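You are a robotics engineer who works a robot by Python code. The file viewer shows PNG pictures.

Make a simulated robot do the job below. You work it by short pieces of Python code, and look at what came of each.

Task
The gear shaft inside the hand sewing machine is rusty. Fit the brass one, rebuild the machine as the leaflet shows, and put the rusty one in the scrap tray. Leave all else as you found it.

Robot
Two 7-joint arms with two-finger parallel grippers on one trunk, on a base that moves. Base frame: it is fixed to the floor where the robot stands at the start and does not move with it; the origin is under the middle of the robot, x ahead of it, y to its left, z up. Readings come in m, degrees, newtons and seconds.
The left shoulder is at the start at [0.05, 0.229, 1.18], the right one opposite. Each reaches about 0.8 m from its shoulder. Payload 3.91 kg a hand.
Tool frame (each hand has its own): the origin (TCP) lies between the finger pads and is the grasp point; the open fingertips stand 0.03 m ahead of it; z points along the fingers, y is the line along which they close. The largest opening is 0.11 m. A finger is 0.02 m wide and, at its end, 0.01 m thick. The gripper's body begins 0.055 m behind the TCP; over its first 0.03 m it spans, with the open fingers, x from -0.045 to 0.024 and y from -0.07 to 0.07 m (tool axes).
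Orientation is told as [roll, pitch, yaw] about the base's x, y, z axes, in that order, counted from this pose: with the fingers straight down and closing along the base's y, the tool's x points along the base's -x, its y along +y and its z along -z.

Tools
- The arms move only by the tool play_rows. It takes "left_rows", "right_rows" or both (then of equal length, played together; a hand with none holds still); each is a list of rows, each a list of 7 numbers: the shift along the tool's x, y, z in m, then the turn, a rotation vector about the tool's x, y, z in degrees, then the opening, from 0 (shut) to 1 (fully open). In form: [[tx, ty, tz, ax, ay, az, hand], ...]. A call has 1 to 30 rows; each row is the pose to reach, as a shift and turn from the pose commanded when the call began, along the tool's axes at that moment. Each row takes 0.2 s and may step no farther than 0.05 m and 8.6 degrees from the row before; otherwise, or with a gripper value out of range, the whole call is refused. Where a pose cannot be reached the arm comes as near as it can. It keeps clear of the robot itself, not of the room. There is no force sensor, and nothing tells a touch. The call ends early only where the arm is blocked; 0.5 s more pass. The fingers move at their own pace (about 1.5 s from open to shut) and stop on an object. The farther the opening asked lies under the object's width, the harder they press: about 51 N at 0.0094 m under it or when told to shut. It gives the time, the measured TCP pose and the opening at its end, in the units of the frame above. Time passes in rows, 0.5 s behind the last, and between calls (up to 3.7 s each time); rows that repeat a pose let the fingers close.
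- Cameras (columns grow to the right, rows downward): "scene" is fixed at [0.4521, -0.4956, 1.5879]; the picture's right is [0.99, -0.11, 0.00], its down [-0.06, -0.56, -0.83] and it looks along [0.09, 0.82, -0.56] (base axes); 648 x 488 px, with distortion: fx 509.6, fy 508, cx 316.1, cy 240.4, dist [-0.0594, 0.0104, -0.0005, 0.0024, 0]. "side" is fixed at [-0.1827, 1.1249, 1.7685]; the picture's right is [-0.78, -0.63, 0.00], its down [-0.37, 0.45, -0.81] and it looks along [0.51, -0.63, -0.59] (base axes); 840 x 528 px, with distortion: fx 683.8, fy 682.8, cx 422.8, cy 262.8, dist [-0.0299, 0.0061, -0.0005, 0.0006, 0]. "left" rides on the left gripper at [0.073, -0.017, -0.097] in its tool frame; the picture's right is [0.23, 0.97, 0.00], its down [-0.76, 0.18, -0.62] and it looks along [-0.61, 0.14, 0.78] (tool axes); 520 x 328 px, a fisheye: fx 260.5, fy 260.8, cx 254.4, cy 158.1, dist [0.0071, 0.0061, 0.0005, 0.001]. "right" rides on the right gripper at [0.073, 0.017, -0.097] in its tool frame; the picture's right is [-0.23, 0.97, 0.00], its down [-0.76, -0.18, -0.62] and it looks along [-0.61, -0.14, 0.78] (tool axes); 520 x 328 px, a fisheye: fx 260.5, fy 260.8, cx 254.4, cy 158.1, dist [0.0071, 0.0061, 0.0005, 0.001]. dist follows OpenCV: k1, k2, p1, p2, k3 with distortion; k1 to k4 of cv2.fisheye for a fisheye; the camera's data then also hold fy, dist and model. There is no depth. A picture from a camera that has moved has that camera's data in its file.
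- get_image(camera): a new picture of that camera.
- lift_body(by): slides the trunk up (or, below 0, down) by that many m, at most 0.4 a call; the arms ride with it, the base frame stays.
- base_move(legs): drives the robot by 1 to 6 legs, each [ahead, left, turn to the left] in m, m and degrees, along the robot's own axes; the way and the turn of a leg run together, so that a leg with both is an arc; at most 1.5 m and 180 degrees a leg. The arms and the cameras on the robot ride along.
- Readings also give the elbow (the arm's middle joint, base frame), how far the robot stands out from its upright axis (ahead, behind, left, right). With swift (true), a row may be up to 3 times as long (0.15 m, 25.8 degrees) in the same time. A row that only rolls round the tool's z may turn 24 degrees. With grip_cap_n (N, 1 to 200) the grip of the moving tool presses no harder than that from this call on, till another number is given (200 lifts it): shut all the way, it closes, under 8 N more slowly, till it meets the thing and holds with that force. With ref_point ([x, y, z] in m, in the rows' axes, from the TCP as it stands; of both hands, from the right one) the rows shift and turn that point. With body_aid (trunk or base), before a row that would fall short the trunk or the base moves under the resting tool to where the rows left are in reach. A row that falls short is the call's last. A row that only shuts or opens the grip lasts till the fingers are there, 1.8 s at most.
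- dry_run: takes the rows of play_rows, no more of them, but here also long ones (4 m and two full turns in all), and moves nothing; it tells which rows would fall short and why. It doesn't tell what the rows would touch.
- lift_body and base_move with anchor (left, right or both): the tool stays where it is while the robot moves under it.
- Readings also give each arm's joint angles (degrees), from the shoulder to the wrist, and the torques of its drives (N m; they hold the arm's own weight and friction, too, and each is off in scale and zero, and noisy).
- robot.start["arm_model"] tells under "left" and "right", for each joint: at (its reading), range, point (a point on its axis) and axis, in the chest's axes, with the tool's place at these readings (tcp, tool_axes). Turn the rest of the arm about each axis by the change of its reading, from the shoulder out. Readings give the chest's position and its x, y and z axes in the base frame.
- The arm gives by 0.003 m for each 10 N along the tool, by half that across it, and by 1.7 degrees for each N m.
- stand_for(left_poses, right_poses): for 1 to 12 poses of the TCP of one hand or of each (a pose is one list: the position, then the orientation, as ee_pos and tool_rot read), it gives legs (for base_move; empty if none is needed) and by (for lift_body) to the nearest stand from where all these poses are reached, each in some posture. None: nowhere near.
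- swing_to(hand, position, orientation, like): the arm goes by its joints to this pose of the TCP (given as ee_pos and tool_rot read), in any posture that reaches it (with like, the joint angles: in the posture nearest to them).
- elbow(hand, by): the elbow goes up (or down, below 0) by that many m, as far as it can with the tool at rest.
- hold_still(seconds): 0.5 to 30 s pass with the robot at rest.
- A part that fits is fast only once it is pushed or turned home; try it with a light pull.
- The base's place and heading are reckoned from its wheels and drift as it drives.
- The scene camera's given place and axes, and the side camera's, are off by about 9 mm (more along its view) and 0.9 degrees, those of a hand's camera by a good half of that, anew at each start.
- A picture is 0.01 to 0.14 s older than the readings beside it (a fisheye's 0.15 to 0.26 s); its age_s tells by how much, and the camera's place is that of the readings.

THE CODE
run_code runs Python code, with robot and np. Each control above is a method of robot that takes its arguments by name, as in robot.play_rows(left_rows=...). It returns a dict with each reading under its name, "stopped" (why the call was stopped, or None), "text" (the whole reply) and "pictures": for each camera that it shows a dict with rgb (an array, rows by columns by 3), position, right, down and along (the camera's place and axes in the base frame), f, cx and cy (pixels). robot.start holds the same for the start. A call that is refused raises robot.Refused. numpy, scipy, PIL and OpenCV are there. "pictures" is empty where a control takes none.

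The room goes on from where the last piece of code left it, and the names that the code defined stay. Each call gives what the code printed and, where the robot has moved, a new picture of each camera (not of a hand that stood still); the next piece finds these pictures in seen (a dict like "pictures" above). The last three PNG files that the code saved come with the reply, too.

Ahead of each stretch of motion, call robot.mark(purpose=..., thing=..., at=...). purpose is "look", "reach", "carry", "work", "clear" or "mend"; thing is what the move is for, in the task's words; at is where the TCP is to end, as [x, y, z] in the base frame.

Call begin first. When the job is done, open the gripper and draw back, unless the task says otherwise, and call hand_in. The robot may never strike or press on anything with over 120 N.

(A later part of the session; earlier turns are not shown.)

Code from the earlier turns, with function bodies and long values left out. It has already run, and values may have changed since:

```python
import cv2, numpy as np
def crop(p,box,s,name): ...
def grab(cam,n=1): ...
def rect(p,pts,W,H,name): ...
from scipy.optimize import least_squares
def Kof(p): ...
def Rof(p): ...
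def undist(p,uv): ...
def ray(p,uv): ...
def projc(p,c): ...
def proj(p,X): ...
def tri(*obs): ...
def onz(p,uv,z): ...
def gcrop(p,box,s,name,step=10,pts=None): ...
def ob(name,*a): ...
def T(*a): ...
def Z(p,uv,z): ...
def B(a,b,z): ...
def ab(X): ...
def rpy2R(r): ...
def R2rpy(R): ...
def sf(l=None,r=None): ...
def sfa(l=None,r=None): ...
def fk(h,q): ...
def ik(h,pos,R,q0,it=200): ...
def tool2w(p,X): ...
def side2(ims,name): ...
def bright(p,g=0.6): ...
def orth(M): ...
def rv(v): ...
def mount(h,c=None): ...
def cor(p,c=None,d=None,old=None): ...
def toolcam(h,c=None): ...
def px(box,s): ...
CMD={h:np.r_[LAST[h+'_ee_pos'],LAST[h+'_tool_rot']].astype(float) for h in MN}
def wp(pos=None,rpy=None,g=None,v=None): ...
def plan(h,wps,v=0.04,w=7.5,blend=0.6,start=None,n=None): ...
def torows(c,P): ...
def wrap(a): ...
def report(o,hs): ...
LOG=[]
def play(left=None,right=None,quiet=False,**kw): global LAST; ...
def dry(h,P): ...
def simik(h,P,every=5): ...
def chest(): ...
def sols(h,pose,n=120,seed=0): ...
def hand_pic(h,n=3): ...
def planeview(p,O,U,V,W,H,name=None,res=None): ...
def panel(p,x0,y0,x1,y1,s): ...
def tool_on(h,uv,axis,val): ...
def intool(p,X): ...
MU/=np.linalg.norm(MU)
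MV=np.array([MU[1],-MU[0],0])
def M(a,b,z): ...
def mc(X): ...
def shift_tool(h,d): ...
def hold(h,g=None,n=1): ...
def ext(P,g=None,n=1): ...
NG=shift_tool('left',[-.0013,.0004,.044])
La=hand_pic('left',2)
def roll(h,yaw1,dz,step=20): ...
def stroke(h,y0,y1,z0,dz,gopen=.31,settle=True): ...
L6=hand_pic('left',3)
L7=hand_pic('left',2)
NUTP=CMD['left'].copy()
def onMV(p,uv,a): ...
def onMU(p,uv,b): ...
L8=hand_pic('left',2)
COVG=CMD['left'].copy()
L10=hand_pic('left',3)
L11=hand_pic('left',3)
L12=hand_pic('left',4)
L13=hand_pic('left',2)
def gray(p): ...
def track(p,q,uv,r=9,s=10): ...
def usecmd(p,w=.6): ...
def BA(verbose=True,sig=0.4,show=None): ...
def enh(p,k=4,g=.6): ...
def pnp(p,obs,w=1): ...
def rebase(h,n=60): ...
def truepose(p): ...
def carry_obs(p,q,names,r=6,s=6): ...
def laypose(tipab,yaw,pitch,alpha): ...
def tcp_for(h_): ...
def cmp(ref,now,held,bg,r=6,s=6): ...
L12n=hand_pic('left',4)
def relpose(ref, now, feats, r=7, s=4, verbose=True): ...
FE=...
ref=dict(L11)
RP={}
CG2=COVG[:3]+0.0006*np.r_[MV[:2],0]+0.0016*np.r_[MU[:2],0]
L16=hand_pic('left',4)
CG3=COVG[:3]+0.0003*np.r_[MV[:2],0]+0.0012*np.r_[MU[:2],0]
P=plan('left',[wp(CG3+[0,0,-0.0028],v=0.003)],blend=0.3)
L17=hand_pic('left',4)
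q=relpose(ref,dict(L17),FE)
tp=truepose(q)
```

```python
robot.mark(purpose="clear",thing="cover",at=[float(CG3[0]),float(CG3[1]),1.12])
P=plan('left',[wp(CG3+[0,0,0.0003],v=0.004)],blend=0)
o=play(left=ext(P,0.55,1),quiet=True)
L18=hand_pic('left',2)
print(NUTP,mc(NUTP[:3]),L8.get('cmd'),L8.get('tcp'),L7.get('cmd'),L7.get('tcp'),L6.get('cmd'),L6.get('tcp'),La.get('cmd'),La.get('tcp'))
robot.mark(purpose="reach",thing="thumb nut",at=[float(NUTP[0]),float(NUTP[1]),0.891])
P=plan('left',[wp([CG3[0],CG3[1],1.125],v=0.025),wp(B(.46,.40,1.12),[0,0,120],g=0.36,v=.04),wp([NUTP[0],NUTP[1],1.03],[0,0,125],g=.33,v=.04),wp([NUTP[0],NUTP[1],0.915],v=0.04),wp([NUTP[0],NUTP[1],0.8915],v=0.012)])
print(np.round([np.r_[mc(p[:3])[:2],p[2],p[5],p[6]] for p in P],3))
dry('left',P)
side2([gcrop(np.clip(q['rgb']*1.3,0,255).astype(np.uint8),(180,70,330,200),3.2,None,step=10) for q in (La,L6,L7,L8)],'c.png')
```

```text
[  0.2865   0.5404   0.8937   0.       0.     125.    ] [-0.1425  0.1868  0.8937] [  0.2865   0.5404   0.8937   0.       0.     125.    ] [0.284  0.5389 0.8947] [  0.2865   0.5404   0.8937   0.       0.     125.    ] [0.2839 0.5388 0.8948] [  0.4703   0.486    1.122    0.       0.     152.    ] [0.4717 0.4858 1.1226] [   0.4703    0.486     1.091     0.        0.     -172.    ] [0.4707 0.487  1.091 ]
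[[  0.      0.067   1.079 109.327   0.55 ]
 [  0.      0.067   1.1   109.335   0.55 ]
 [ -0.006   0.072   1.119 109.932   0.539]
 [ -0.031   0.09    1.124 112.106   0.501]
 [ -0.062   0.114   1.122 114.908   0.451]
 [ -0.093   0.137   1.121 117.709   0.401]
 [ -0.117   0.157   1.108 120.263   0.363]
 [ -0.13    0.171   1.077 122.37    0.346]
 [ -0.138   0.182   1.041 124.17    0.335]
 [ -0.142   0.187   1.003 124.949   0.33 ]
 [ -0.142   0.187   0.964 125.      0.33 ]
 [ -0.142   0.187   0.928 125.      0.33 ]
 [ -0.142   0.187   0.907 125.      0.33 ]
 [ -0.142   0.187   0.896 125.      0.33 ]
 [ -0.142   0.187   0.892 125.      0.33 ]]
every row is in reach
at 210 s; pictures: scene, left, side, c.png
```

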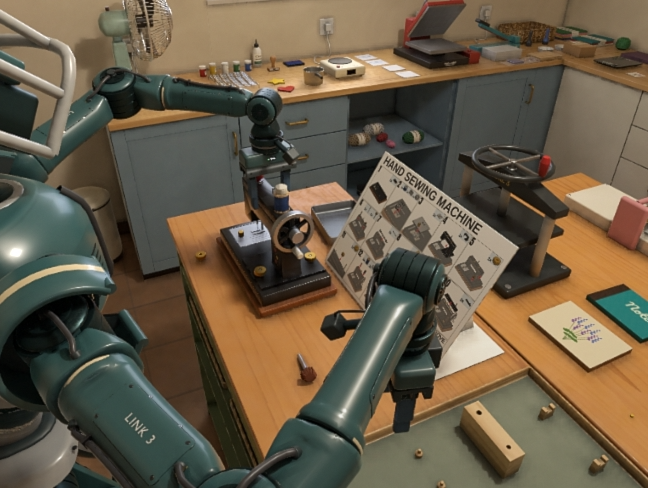

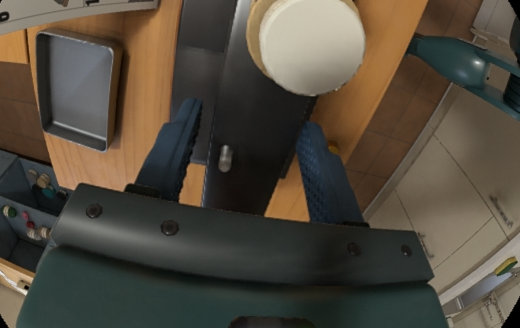

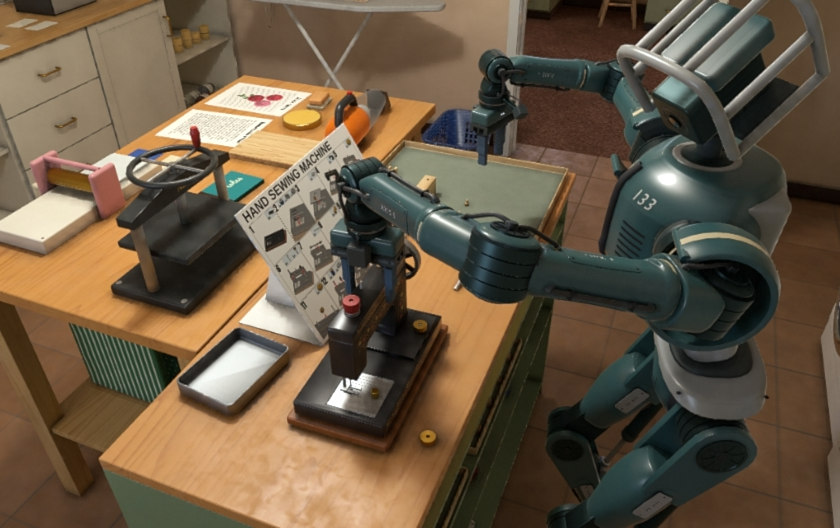

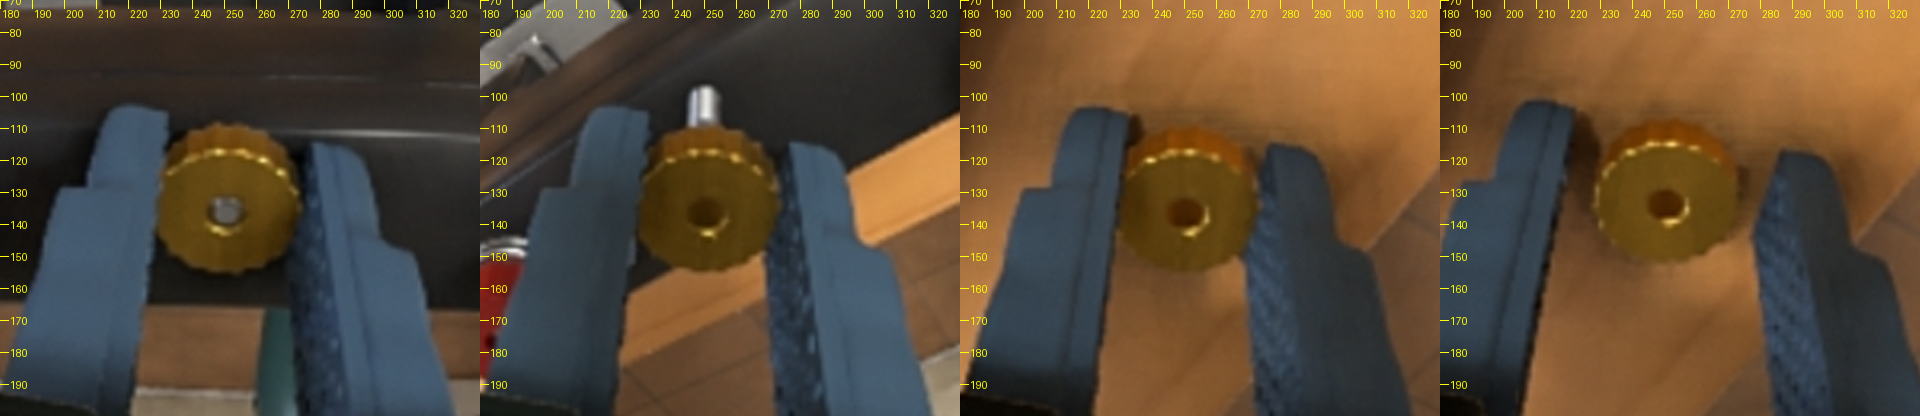

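```python
o=play(left=ext(P,n=3))
L19=hand_pic('left',4)
print(track(L7,L19,[(250.5,136.5)],r=12,s=8),track(L8,L19,[(250.5,133.5)],r=16,s=8))
side2([gcrop(np.clip(q['rgb']*1.3,0,255).astype(np.uint8),(200,90,310,180),5,None,step=10) for q in (L7,L8,L19)],'c.png')
```

```text
left t 214.0 cmd [  0.2865   0.5404   0.8915   0.       0.     125.    ] err mm [-1.3  0.7  2.3] deg [ 0.11 -0.16 -0.2 ] w 0.0366 
   q [102.3, 50.8, -124.8, 107.8, 89.7, -63.7, 147.9] tq [9.31, -1.66, 5.02, -0.1, -0.06, 0.0, -0.07] chest z 1.1828
[[ 2.784  -3.0536  0.9086]] [[2.8078 0.0041 0.967 ]]
at 214 s; pictures: scene, left, side, c.png
```

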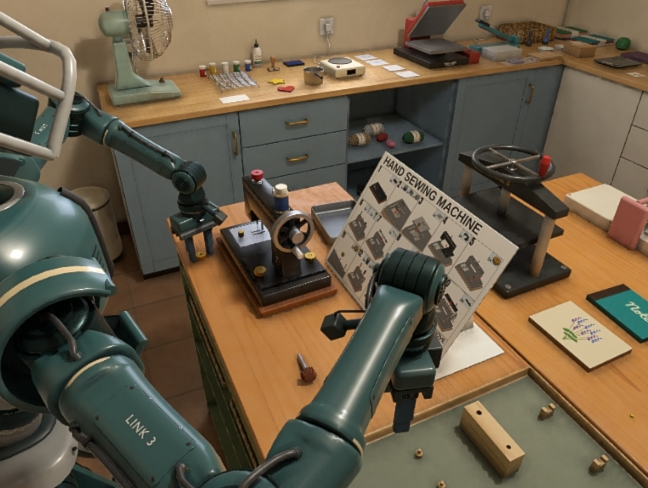

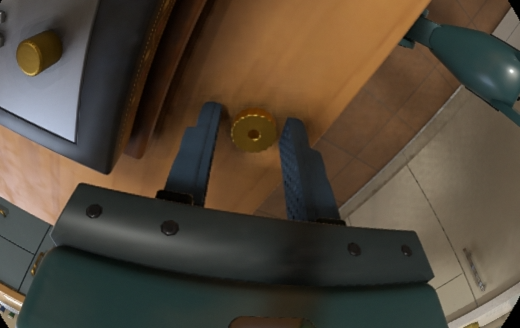

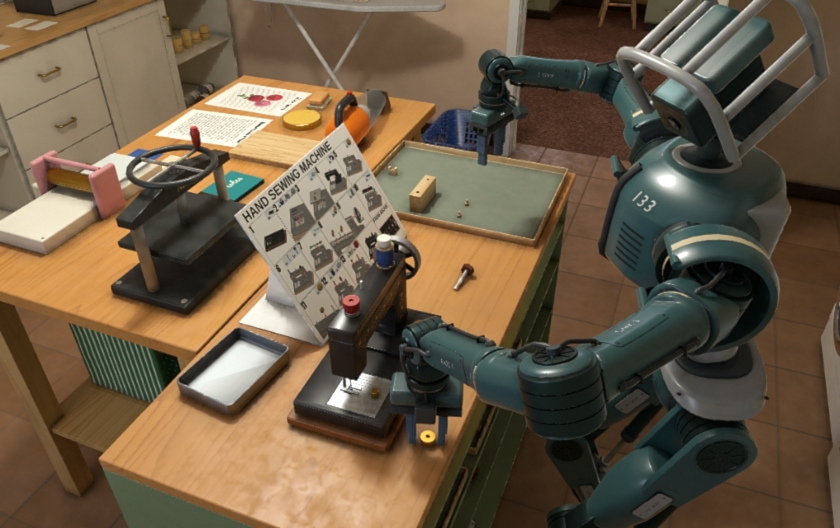

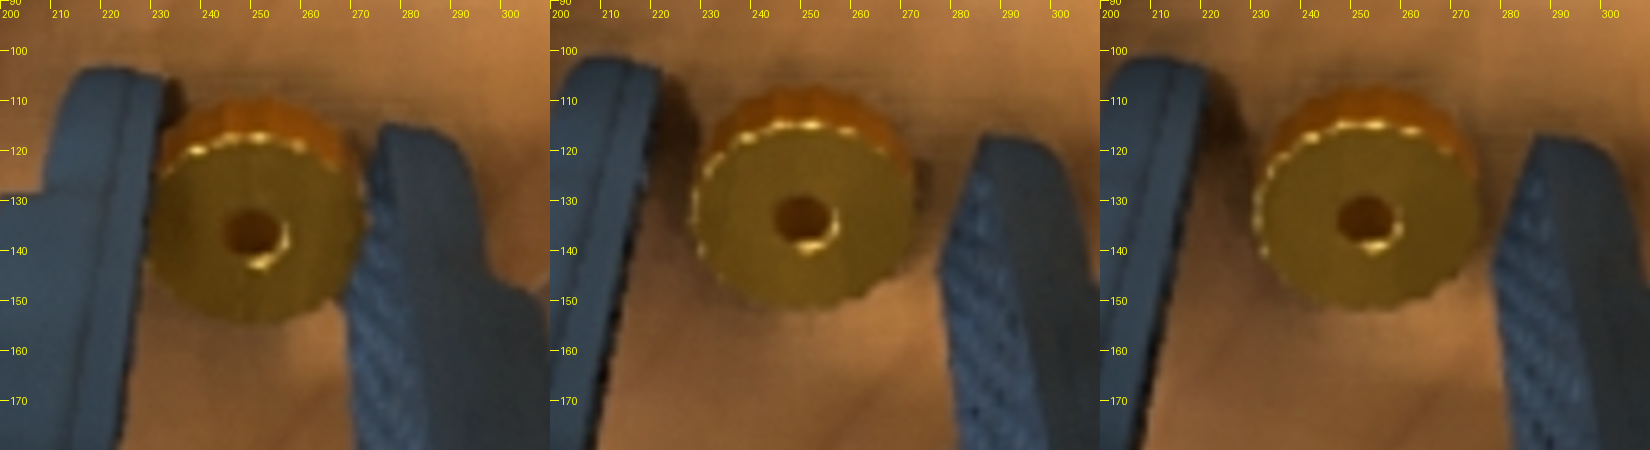

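```python
for c,l in LOG:
    if c['left'][2]<0.9:
        tq=[v for k,v in l.items() if 'torq' in k and 'left' in k]
        print(np.round(c['left'],4),l.get('left_ee_pos'),l.get('left_gripper_width'),tq)
for v in (136.5,133.5):
    for z in (0.019,0.020,0.021,0.022,0.023): print(v,z,np.round(tool_on('left',(250.5,v),2,z)*1000,1))
```

```text
[  0.2865   0.5404   0.8937   0.       0.     125.    ] [0.2839, 0.5388, 0.8948] 0.0238 [[9.27, -2.12, 5.23, -0.49, 0.06, 0.03, -0.14]]
[  0.2865   0.5404   0.8937   0.       0.     125.    ] [0.284, 0.5389, 0.8947] 0.0357 [[9.6, -1.53, 5.1, -0.21, 0.02, -0.02, -0.08]]
[ 0.3529  0.7132  0.8975  0.      0.     17.4   ] [0.3532, 0.7134, 0.8995] 0.0437 [[14.16, 0.3, 5.26, -0.63, 0.0, -0.05, -0.03]]
[ 0.3529  0.7132  0.8895  0.      0.     17.4   ] [0.3526, 0.7139, 0.8922] 0.0437 [[11.93, 0.08, 4.01, -0.28, 0.06, 0.0, -0.06]]
[ 0.3529  0.7132  0.8895  0.      0.     17.4   ] [0.3523, 0.7139, 0.8902] 0.0586 [[12.13, 0.07, 4.21, -0.41, 0.06, 0.03, -0.06]]
[  0.3089   0.4688   0.8903   0.       0.     -70.5728] [0.3086, 0.4688, 0.8919] 0.0331 [[9.72, -0.05, 5.2, 0.56, -0.07, 0.0, -0.04]]
[  0.3089   0.4688   0.8903   0.       0.     -70.5728] [0.3085, 0.4688, 0.8918] 0.046 [[9.89, -0.52, 5.22, 0.37, 0.0, -0.05, -0.09]]
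[  0.3284   0.4068   0.8903   0.       0.     -70.5728] [0.3277, 0.4084, 0.8899] 0.033 [[10.21, 0.03, 4.95, 0.69, 0.1, -0.06, -0.06]]
[  0.3284   0.4068   0.8903   0.       0.     -70.5728] [0.3276, 0.4084, 0.8899] 0.046 [[10.32, -0.61, 5.23, 0.36, 0.02, -0.06, -0.1]]
[  0.3284   0.4068   0.8903   0.       0.     -70.5728] [0.3289, 0.4075, 0.8912] 0.0465 [[10.68, 0.02, 5.23, 0.46, 0.02, -0.09, -0.09]]
[  0.3284   0.4068   0.8903   0.       0.     -70.5728] [0.3289, 0.4075, 0.8913] 0.0328 [[10.19, -0.33, 5.16, 0.38, 0.03, -0.08, -0.1]]
[  0.3089   0.4688   0.8903   0.       0.     -70.5728] [0.3066, 0.4663, 0.891] 0.0462 [[10.24, 0.11, 5.32, 0.66, 0.05, -0.08, -0.07]]
[  0.3089   0.4688   0.8903   0.       0.     -70.5728] [0.3066, 0.4663, 0.8912] 0.0332 [[9.76, -0.19, 5.2, 0.43, 0.01, -0.07, -0.1]]
[ 0.3529  0.7132  0.8912  0.      0.     17.4   ] [0.3538, 0.7139, 0.8921] 0.0579 [[12.78, -0.05, 4.4, -0.65, 0.02, -0.05, -0.08]]
[ 0.3529  0.7132  0.8912  0.      0.     17.4   ] [0.3537, 0.7139, 0.8922] 0.0438 [[12.45, 0.04, 4.52, -0.86, 0.03, -0.03, -0.11]]
[  0.2865   0.5404   0.8915   0.       0.     125.    ] [0.2852, 0.5411, 0.8938] 0.0366 [[9.31, -1.66, 5.02, -0.1, -0.06, 0.0, -0.07]]
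136.5 0.019 [-1.  -0.1 19. ]
136.5 0.02 [-1.7  0.1 20. ]
136.5 0.021 [-2.3  0.2 21. ]
136.5 0.022 [-3.   0.3 22. ]
136.5 0.023 [-3.7  0.5 23. ]
133.5 0.019 [ 0.9 -0.5 19. ]
133.5 0.02 [ 0.2 -0.4 20. ]
133.5 0.021 [-0.4 -0.2 21. ]
133.5 0.022 [-1.1 -0.1 22. ]
133.5 0.023 [-1.7  0.  23. ]
at 214 s; pictures: none, as the robot has not moved
```

```python
p1=shift_tool('left',[0.0003,0.001,0.0025])
P=plan('left',[wp(p1,v=0.003)],blend=0)
o=play(left=ext(P,0,1),grip_cap_n=40)
L20=hand_pic('left',4)
print(track(L7,L20,[(250.5,136.5)],r=12,s=8))
side2([gcrop(np.clip(q['rgb']*1.3,0,255).astype(np.uint8),(200,90,310,180),6,None,step=10) for q in (L7,L20)],'c.png')
```

```text
left t 215.1 cmd [  0.2859   0.5396   0.889    0.       0.     125.    ] err mm [-0.8  0.2  2.6] deg [ 0.2  -0.11  0.3 ] w 0.0238 
   q [101.9, 50.7, -124.8, 107.8, 89.4, -63.5, 148.7] tq [9.64, -1.3, 5.01, -0.06, 0.0, -0.01, -0.08] chest z 1.1828
[[0.0645 0.2214 0.975 ]]
at 215 s; pictures: scene, left, side, c.png
```

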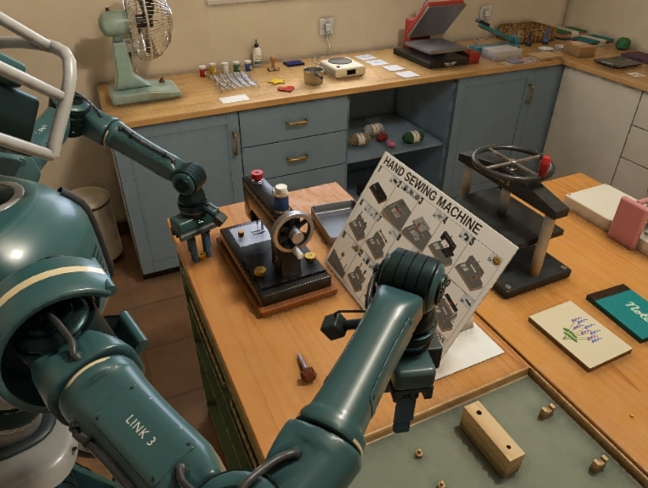

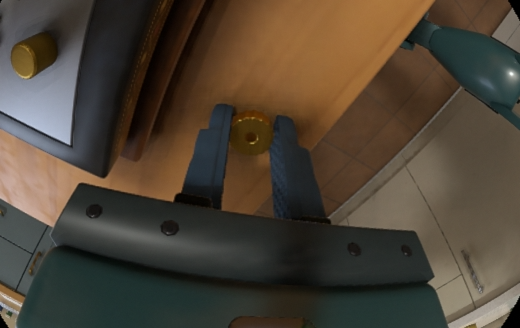

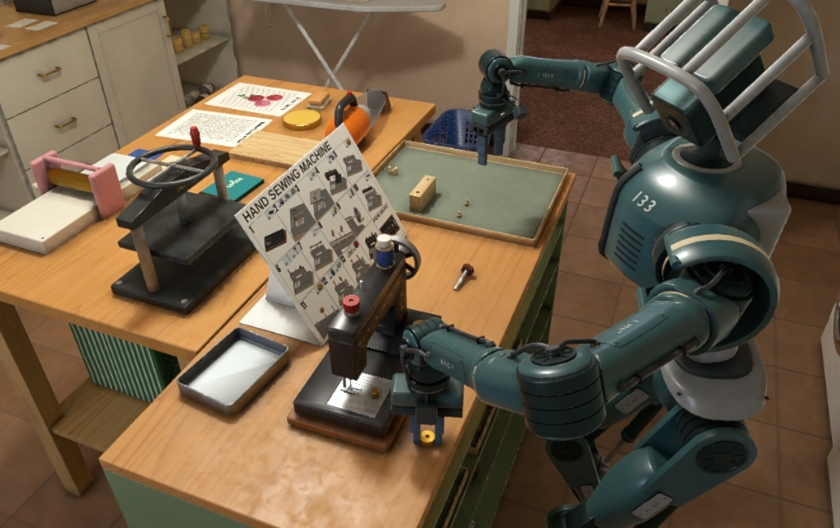

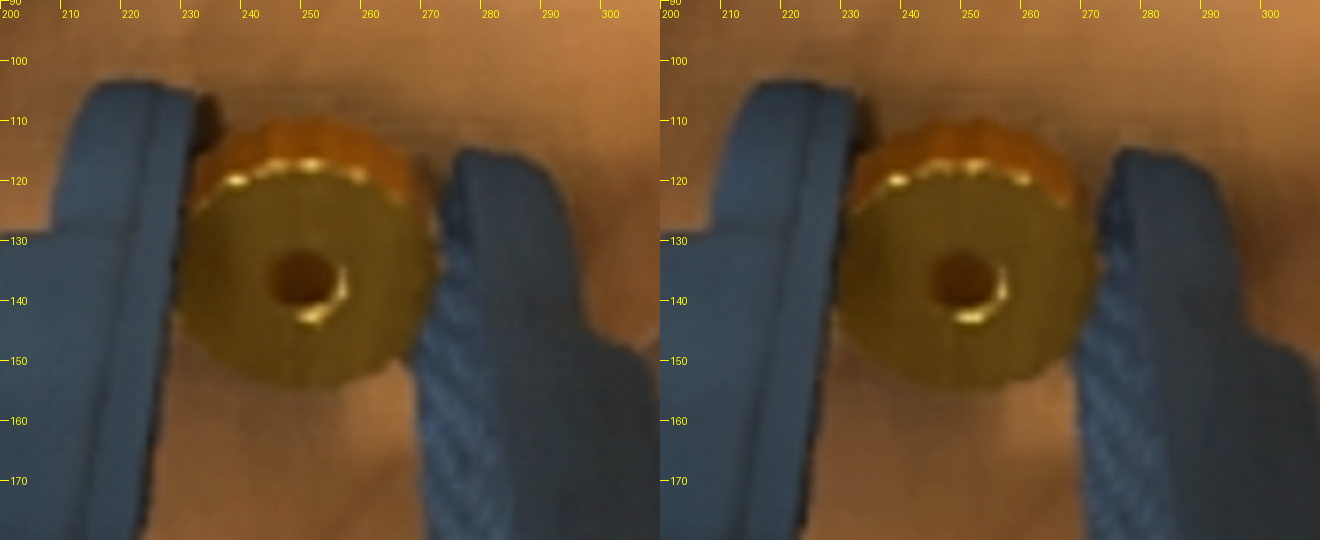

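```python
robot.mark(purpose="carry",thing="thumb nut",at=[float(NG[0]),float(NG[1]),1.095])
c=CMD['left']
P=plan('left',[wp([c[0],c[1],0.905],v=0.012),wp([c[0],c[1],1.05],v=.04),wp(B(.46,.41,1.13),[0,0,133],v=.04),wp([NG[0],NG[1],1.13],[0,0,152],v=.035),wp([NG[0],NG[1],1.122],v=0.006)])
print(np.round([np.r_[mc(p[:3])[:2],p[2],p[5],p[6]] for p in P],3))
o=play(left=ext(P,n=3))
L6n=hand_pic('left',4)
print(L6['tcp'],L6n['tcp'])
print(track(L6,L6n,[(250.5,136.5)],r=12,s=8),track(L6,L6n,[(250,100)],r=6,s=8))
side2([gcrop(np.clip(q['rgb']*1.3,0,255).astype(np.uint8),(170,50,330,190),5,None,step=10) for q in (L6,L6n)],'c.png')
```

```text
[[ -0.143   0.186   0.893 125.      0.   ]
 [ -0.143   0.186   0.908 125.      0.   ]
 [ -0.143   0.186   0.939 125.      0.   ]
 [ -0.143   0.186   0.977 125.      0.   ]
 [ -0.143   0.186   1.016 125.031   0.   ]
 [ -0.14    0.184   1.053 126.012   0.   ]
 [ -0.131   0.176   1.09  128.96    0.   ]
 [ -0.117   0.165   1.119 132.601   0.   ]
 [ -0.094   0.149   1.13  136.486   0.   ]
 [ -0.067   0.13    1.13  140.493   0.   ]
 [ -0.039   0.111   1.13  144.504   0.   ]
 [ -0.012   0.091   1.13  148.474   0.   ]
 [  0.008   0.078   1.128 151.334   0.   ]
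 [  0.013   0.074   1.124 151.997   0.   ]
 [  0.013   0.074   1.122 152.      0.   ]]
left t 218.8 cmd [  0.4703   0.486    1.122    0.       0.     152.    ] err mm [ 0.  -2.6 -0.8] deg [ 0.22 -0.01  0.1 ] w 0.0238 
   q [114.6, 16.9, -109.9, 65.1, 116.1, -89.4, 164.5] tq [13.3, 0.47, 4.6, -1.87, 0.02, -0.05, -0.08] chest z 1.1863
[0.4717 0.4858 1.1226] [0.4703 0.4834 1.1212]
[[0.1681 0.2151 0.9509]] [[-1.9813 -0.2812  0.9818]]
at 219 s; pictures: scene, left, side, c.png
```

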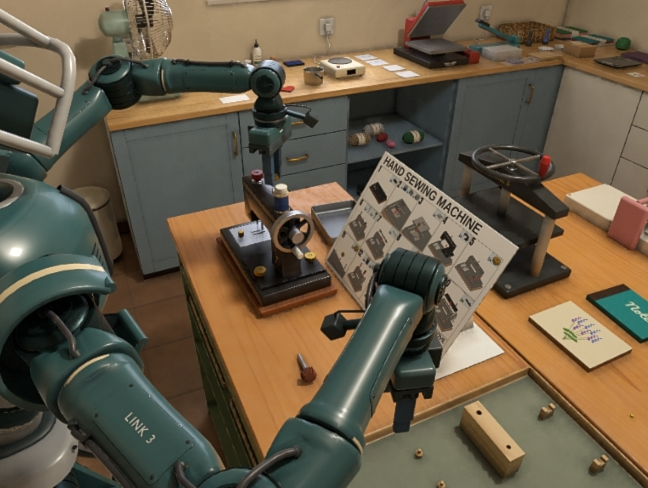

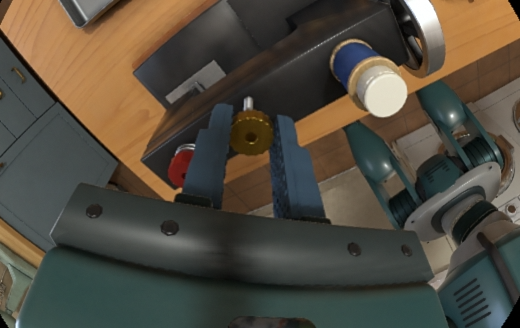

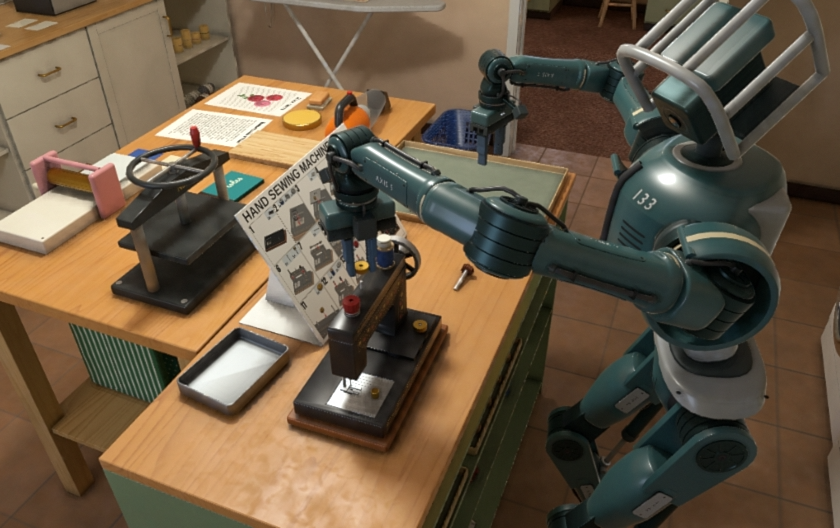

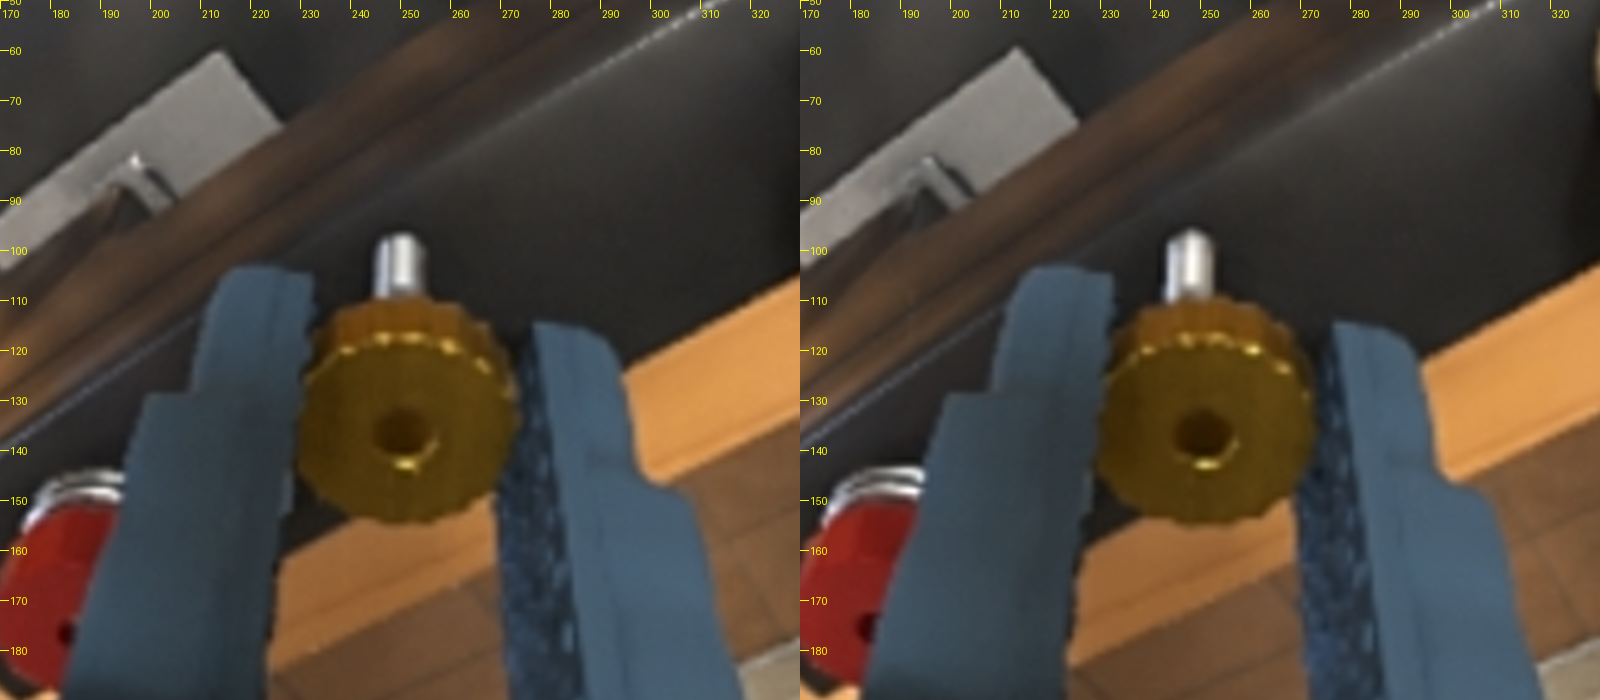

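```python
for nm,uv,zz in (('L6',(250.2,100.3),1.1226),('now',(248.2,100.0),1.1212)):
    print(nm,np.round(tool_on('left',uv,2,zz-1.0565)*1000,1))
print(np.round(tool_on('left',(250.6,136.7),2,0.020)*1000,1))
side2([gcrop(np.clip(q['rgb']*1.3,0,255).astype(np.uint8),(120,0,460,220),2.8,None,step=20) for q in (L6,L6n)],'c.png')
print(track(L6,L6n,[(184,176),(147,160),(213,62),(380,95),(420,40),(340,55),(395,15),(138,72)],r=7,s=6))
```

```text
L6 [-2.3 -0.4 66.1]
now [-1.7 -1.9 64.7]
[-1.8  0.1 20. ]
[[ 0.1511 -1.4801  0.9159]
 [ 0.3653 -0.876   0.9842]
 [-0.1686 -0.299   0.9865]
 [-6.     -1.1738  0.9104]
 [-2.8392 -0.2014  0.8289]
 [-2.9676  0.9231  0.9388]
 [-2.1054  1.1749  0.9739]
 [ 0.2262 -0.3996  0.9733]]
at 219 s; pictures: c.png
```

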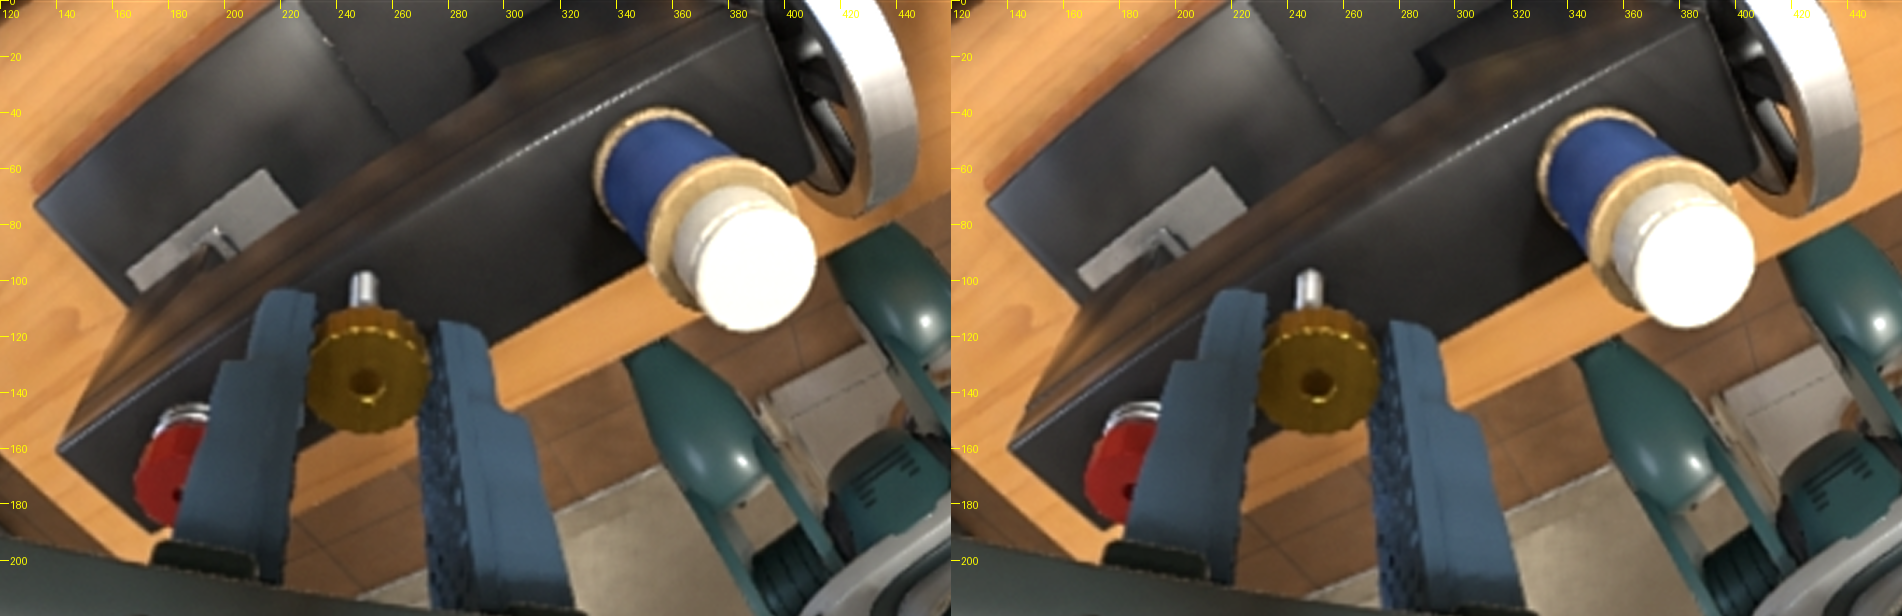

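```python
p1=shift_tool('left',[0,-0.0017,0]); p1[2]=1.112
P=plan('left',[wp(p1,v=0.005)],blend=0.3)
o=play(left=ext(P,n=3))
L21=hand_pic('left',4)
zz=L21['tcp'][2]
c=toolcam('left'); pr=proj(c,[[-0.0018,0.0001,zz-1.0565]]); print(pr)
gcrop(np.clip(L21['rgb']*1.3,0,255).astype(np.uint8),(220,85,280,160),12,'c.png',step=5,pts=pr)
```

```text
left t 220.1 cmd [  0.4711   0.4875   1.112    0.       0.     152.    ] err mm [ 0.2 -0.2  1.1] deg [ 0.22 -0.01 -0.  ] w 0.0238 
   q [114.2, 17.0, -111.3, 65.2, 116.4, -88.0, 163.9] tq [13.22, 0.18, 4.69, -2.11, 0.03, -0.06, -0.1] chest z 1.1863
[[250.9776 106.0075]]
at 220 s; pictures: scene, left, side, c.png
```

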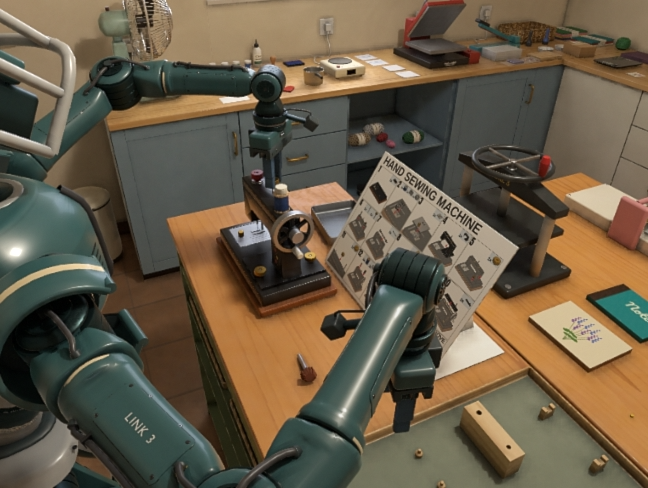

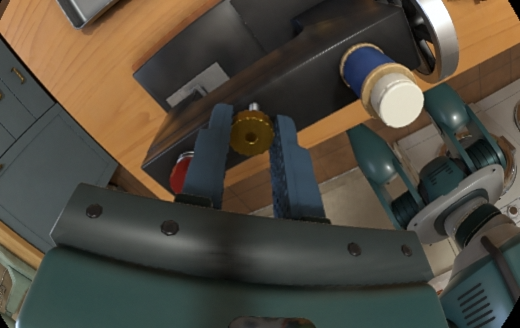

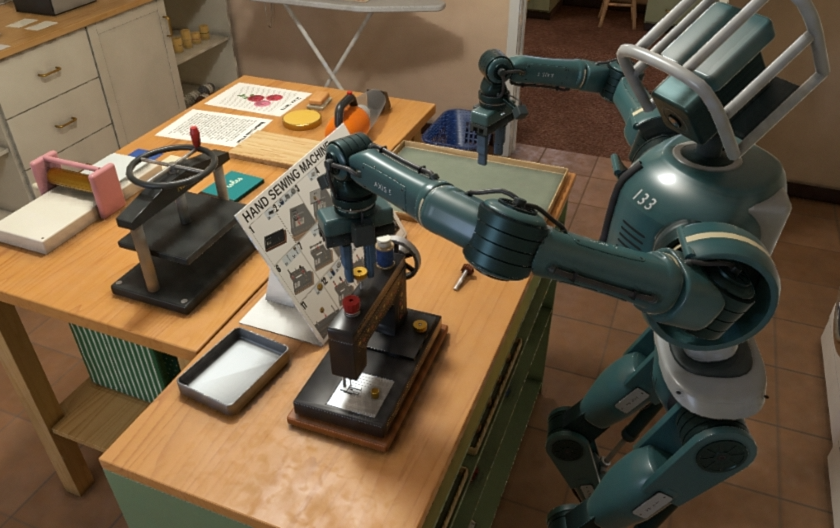

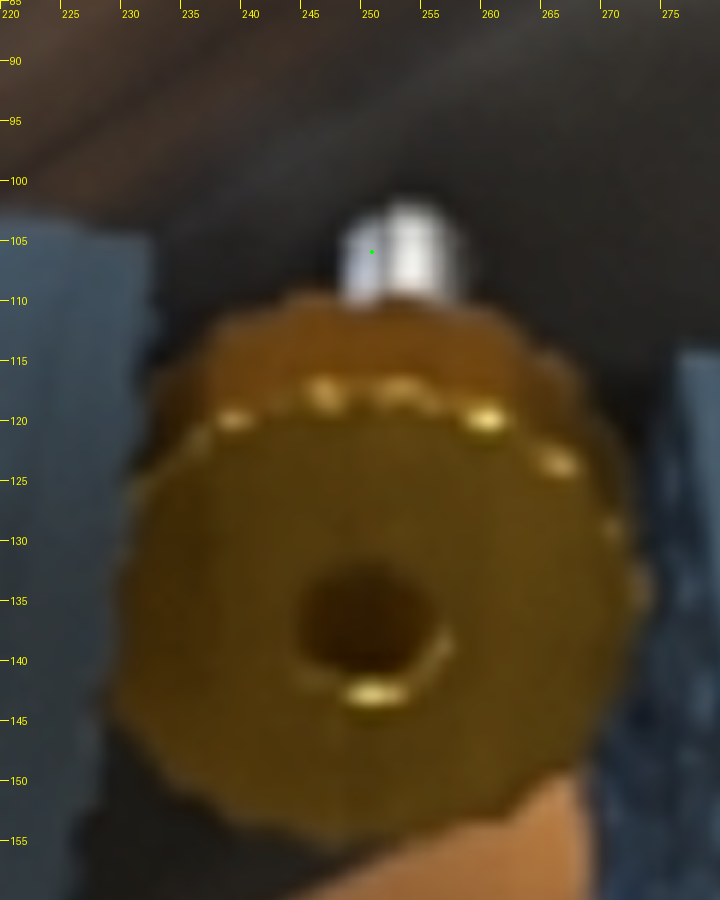

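```python
p1=shift_tool('left',[0,0.0016,0]); print(p1)
P=plan('left',[wp([p1[0],p1[1],1.109],v=0.003),wp([p1[0],p1[1],1.099],v=0.0025)],blend=0.3)
o=play(left=ext(P,n=2))
L22=hand_pic('left',4)
print(track(L20,L22,[(250.5,136.5)],r=16,s=8))
gcrop(np.clip(L22['rgb']*1.3,0,255).astype(np.uint8),(220,85,280,160),10,'c.png',step=5)
```

```text
[0.4703 0.4861 1.112 ]
left t 221.8 cmd [  0.4703   0.4861   1.099    0.       0.     152.    ] err mm [ 0.3 -0.2  1.7] deg [ 0.22 -0.01 -0.  ] w 0.0238 
   q [113.3, 17.5, -111.5, 66.8, 115.7, -86.6, 164.9] tq [12.98, 0.11, 4.82, -1.88, 0.02, -0.04, -0.1] chest z 1.1863
[[-0.2807 -0.0481  0.7567]]
at 222 s; pictures: scene, left, side, c.png
```

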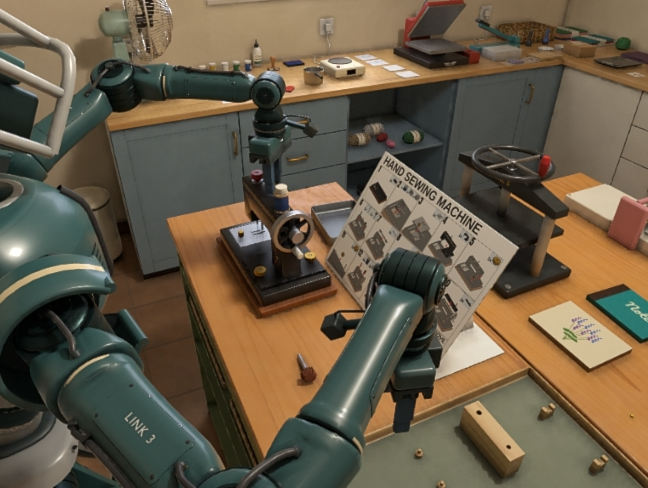

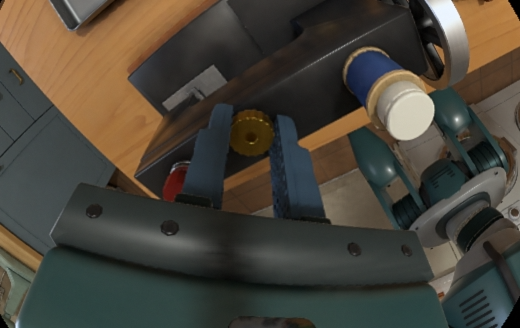

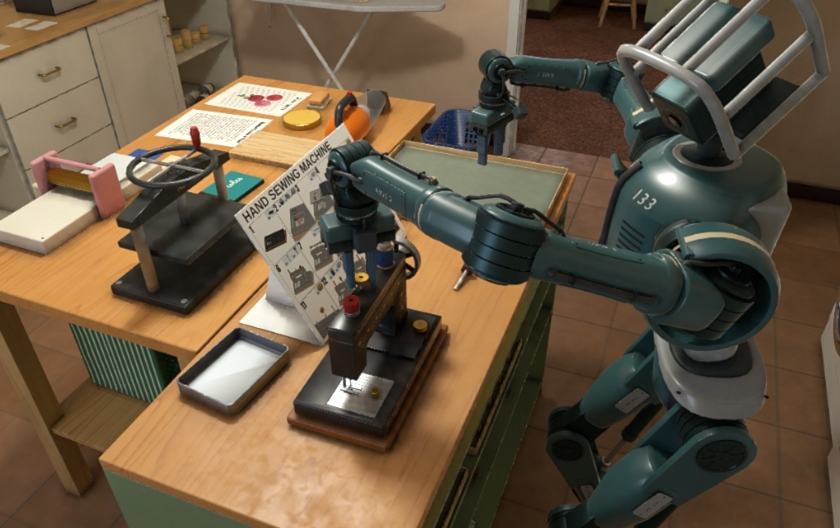

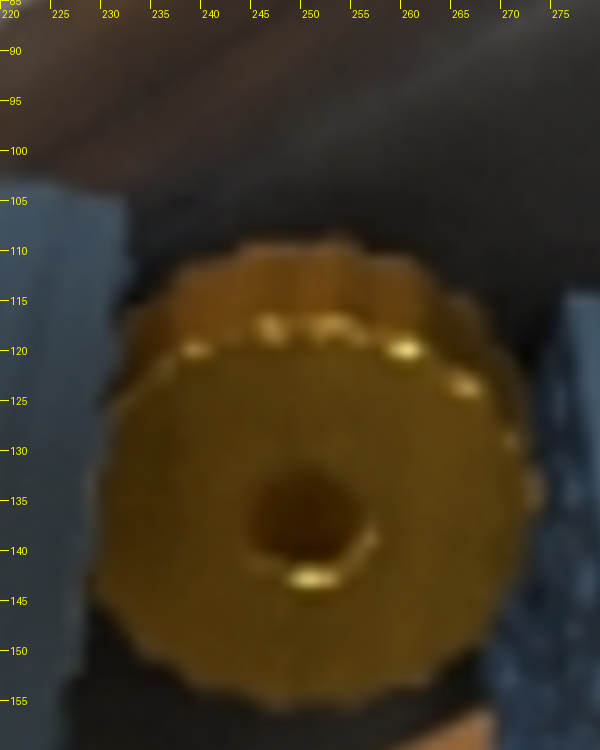

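```python
for c,l in LOG:
    if abs(c['left'][0]-NG[0])<0.002 and abs(c['left'][1]-NG[1])<0.002:
        tq=[v for k,v in l.items() if 'torq' in k and 'left' in k]
        print(np.round(c['left'],4),l.get('left_ee_pos'),l.get('left_tool_rot'),l.get('left_gripper_width'),tq)
c=CMD['left']
P=plan('left',[wp([c[0],c[1],1.0915],v=0.003)],blend=0.3)
o=play(left=ext(P,n=2))
L23=hand_pic('left',4)
side2([gcrop(np.clip(q['rgb']*1.3,0,255).astype(np.uint8),(220,95,280,160),8,None,step=5) for q in (La,L23)],'c.png')
```

```text
[   0.4715    0.4866    1.135     0.        0.     -172.    ] [0.4702, 0.4874, 1.1356] [0.0, -0.1, -172.1] 0.0402 [[12.75, -0.68, 4.65, -1.08, -0.01, 0.01, -0.04]]
[   0.4703    0.486     1.091     0.        0.     -172.    ] [0.4707, 0.487, 1.091] [0.1, -0.1, -172.0] 0.0242 [[13.05, 0.4, 4.91, -1.61, -0.49, -0.06, 0.03]]
[   0.4703    0.486     1.0912    0.        0.     -132.    ] [0.4705, 0.4875, 1.0911] [-0.1, -0.2, -131.8] 0.0242 [[13.09, -0.68, 5.23, -1.32, -0.11, 0.03, -0.04]]
[  0.4703   0.486    1.0927   0.       0.     148.    ] [0.4695, 0.4865, 1.0921] [0.1, -0.2, 148.1] 0.0239 [[13.76, 0.03, 4.6, -3.8, -0.33, 0.45, -0.04]]
[  0.4703   0.486    1.0952   0.       0.     148.    ] [0.4695, 0.4865, 1.0921] [0.1, -0.3, 148.1] 0.0239 [[15.35, 0.86, 5.85, -3.64, -0.21, 0.21, -0.14]]
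[   0.4703    0.486     1.092     0.        0.     -176.    ] [0.4693, 0.4867, 1.0926] [0.1, 0.1, -175.9] 0.0238 [[12.98, -0.35, 5.1, -0.74, 0.02, -0.02, -0.02]]
[  0.4703   0.486    1.095    0.       0.     152.    ] [0.4697, 0.4861, 1.0937] [0.2, 0.0, 152.2] 0.0238 [[13.72, -0.32, 4.38, -3.71, -0.25, 0.38, -0.03]]
[  0.4703   0.486    1.097    0.       0.     152.    ] [0.4697, 0.4861, 1.0937] [0.1, -0.1, 152.3] 0.0238 [[15.13, -0.36, 5.47, -3.63, -0.19, 0.36, -0.02]]
[   0.4703    0.486     1.0928    0.        0.     -176.    ] [0.4711, 0.4866, 1.0931] [0.0, -0.1, -175.9] 0.0238 [[12.97, -0.01, 5.1, -0.63, -0.06, -0.01, -0.07]]
[  0.4703   0.486    1.0978   0.       0.     152.    ] [0.4699, 0.4853, 1.0941] [0.2, -0.1, 152.3] 0.0238 [[17.22, 0.61, 5.95, -4.58, -0.11, 0.03, -0.12]]
[   0.4703    0.486     1.094     0.        0.     -176.    ] [0.4703, 0.4857, 1.0942] [0.2, 0.0, -176.0] 0.0239 [[13.06, -0.61, 5.07, -0.63, 0.1, 0.04, -0.14]]
[  0.4703   0.486    1.0985   0.       0.     152.    ] [0.4709, 0.4858, 1.0941] [0.3, 0.1, 152.0] 0.0238 [[16.87, 1.19, 5.17, -4.38, -0.54, 0.02, -0.06]]
[   0.4703    0.486     1.0944    0.        0.     -176.    ] [0.4712, 0.4863, 1.0942] [0.0, -0.2, -176.0] 0.0239 [[12.99, -0.21, 4.98, -0.8, -0.15, -0.05, -0.04]]
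[  0.4703   0.486    1.0989   0.       0.     152.    ] [0.4689, 0.4863, 1.0993] [0.1, 0.1, 152.3] 0.0238 [[13.23, 0.44, 4.25, -2.28, 0.05, 0.02, -0.06]]
[  0.4703   0.486    1.122    0.       0.     152.    ] [0.4717, 0.4858, 1.1226] [0.1, 0.3, 152.0] 0.0238 [[12.94, -0.3, 4.38, -2.82, 0.02, -0.07, -0.12]]
[  0.4703   0.486    1.122    0.       0.     152.    ] [0.4703, 0.4834, 1.1212] [-0.2, -0.1, 152.1] 0.0238 [[13.3, 0.47, 4.6, -1.87, 0.02, -0.05, -0.08]]
[  0.4711   0.4875   1.112    0.       0.     152.    ] [0.4713, 0.4873, 1.1131] [-0.2, -0.1, 152.0] 0.0238 [[13.22, 0.18, 4.69, -2.11, 0.03, -0.06, -0.1]]
[  0.4703   0.4861   1.099    0.       0.     152.    ] [0.4706, 0.4859, 1.1007] [-0.2, -0.1, 152.0] 0.0238 [[12.98, 0.11, 4.82, -1.88, 0.02, -0.04, -0.1]]
left t 223.1 cmd [  0.4703   0.4861   1.0915   0.       0.     152.    ] err mm [-0.4 -0.5  3.5] deg [ 0.27 -0.14  0.1 ] w 0.0238 
   q [112.8, 17.6, -111.6, 67.1, 115.2, -86.0, 165.0] tq [11.45, -0.39, 3.77, -1.61, 0.0, -0.02, -0.09] chest z 1.1863
at 223 s; pictures: scene, left, side, c.png
```

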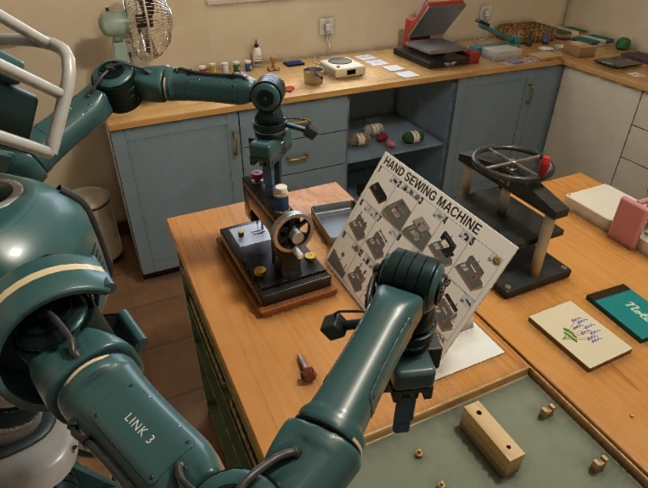

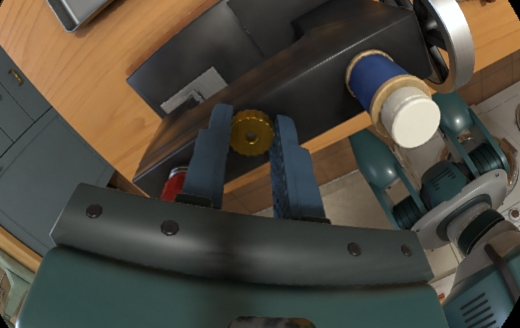

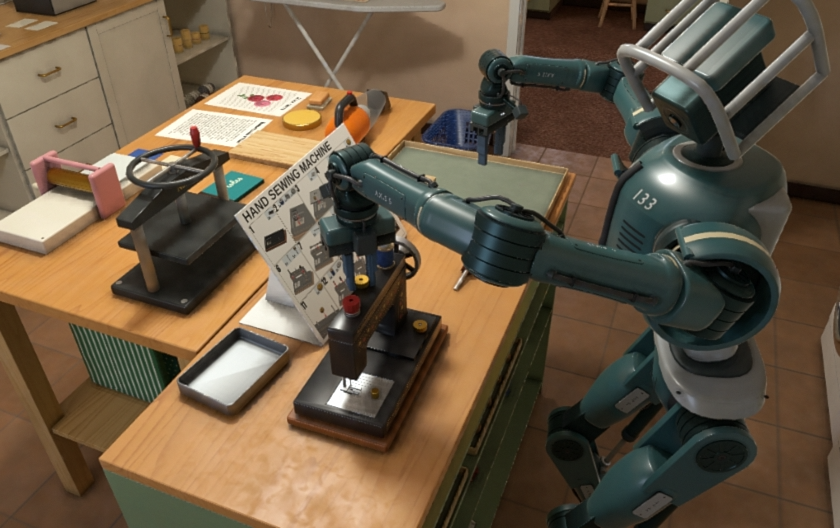

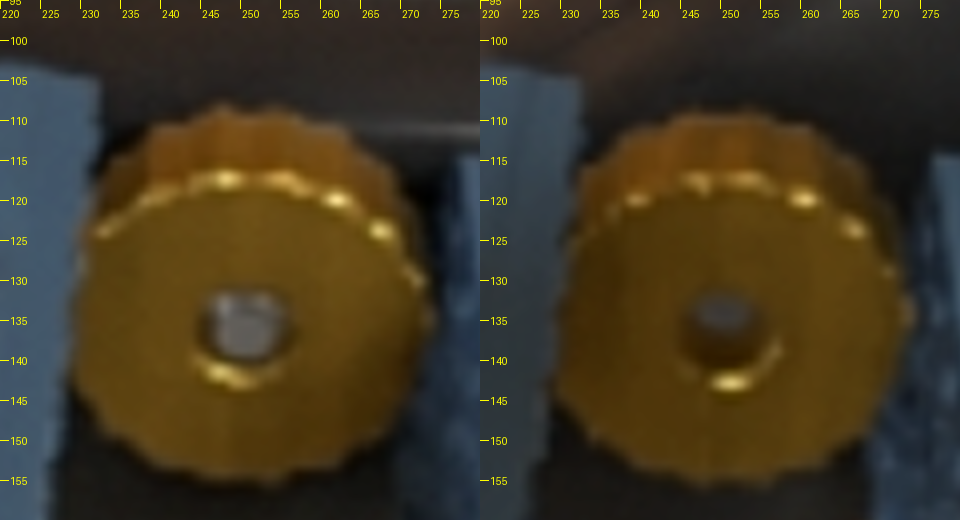

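```python
robot.mark(purpose="work",thing="thumb nut",at=[float(NG[0]),float(NG[1]),1.091])
P=roll('left',-176,-0.0005,step=20)
o=play(left=ext(P,n=2))
N1=hand_pic('left',4)
def nutv(qs): side2([gcrop(np.clip(q['rgb']*1.3,0,255).astype(np.uint8),(220,95,280,160),8,None,step=5) for q in qs],'c.png')
nutv([La,L23,N1])
```

```text
left t 227.2 cmd [   0.4703    0.4861    1.091     0.        0.     -176.    ] err mm [-0.4  0.7  2.2] deg [ 0.21 -0.19  0.1 ] w 0.0238 
   q [101.4, 19.9, -90.9, 67.2, 98.5, -96.7, -159.7] tq [10.52, -0.94, 3.89, -0.06, 0.26, -0.08, -0.12] chest z 1.1862
at 227 s; pictures: scene, left, side, c.png
```

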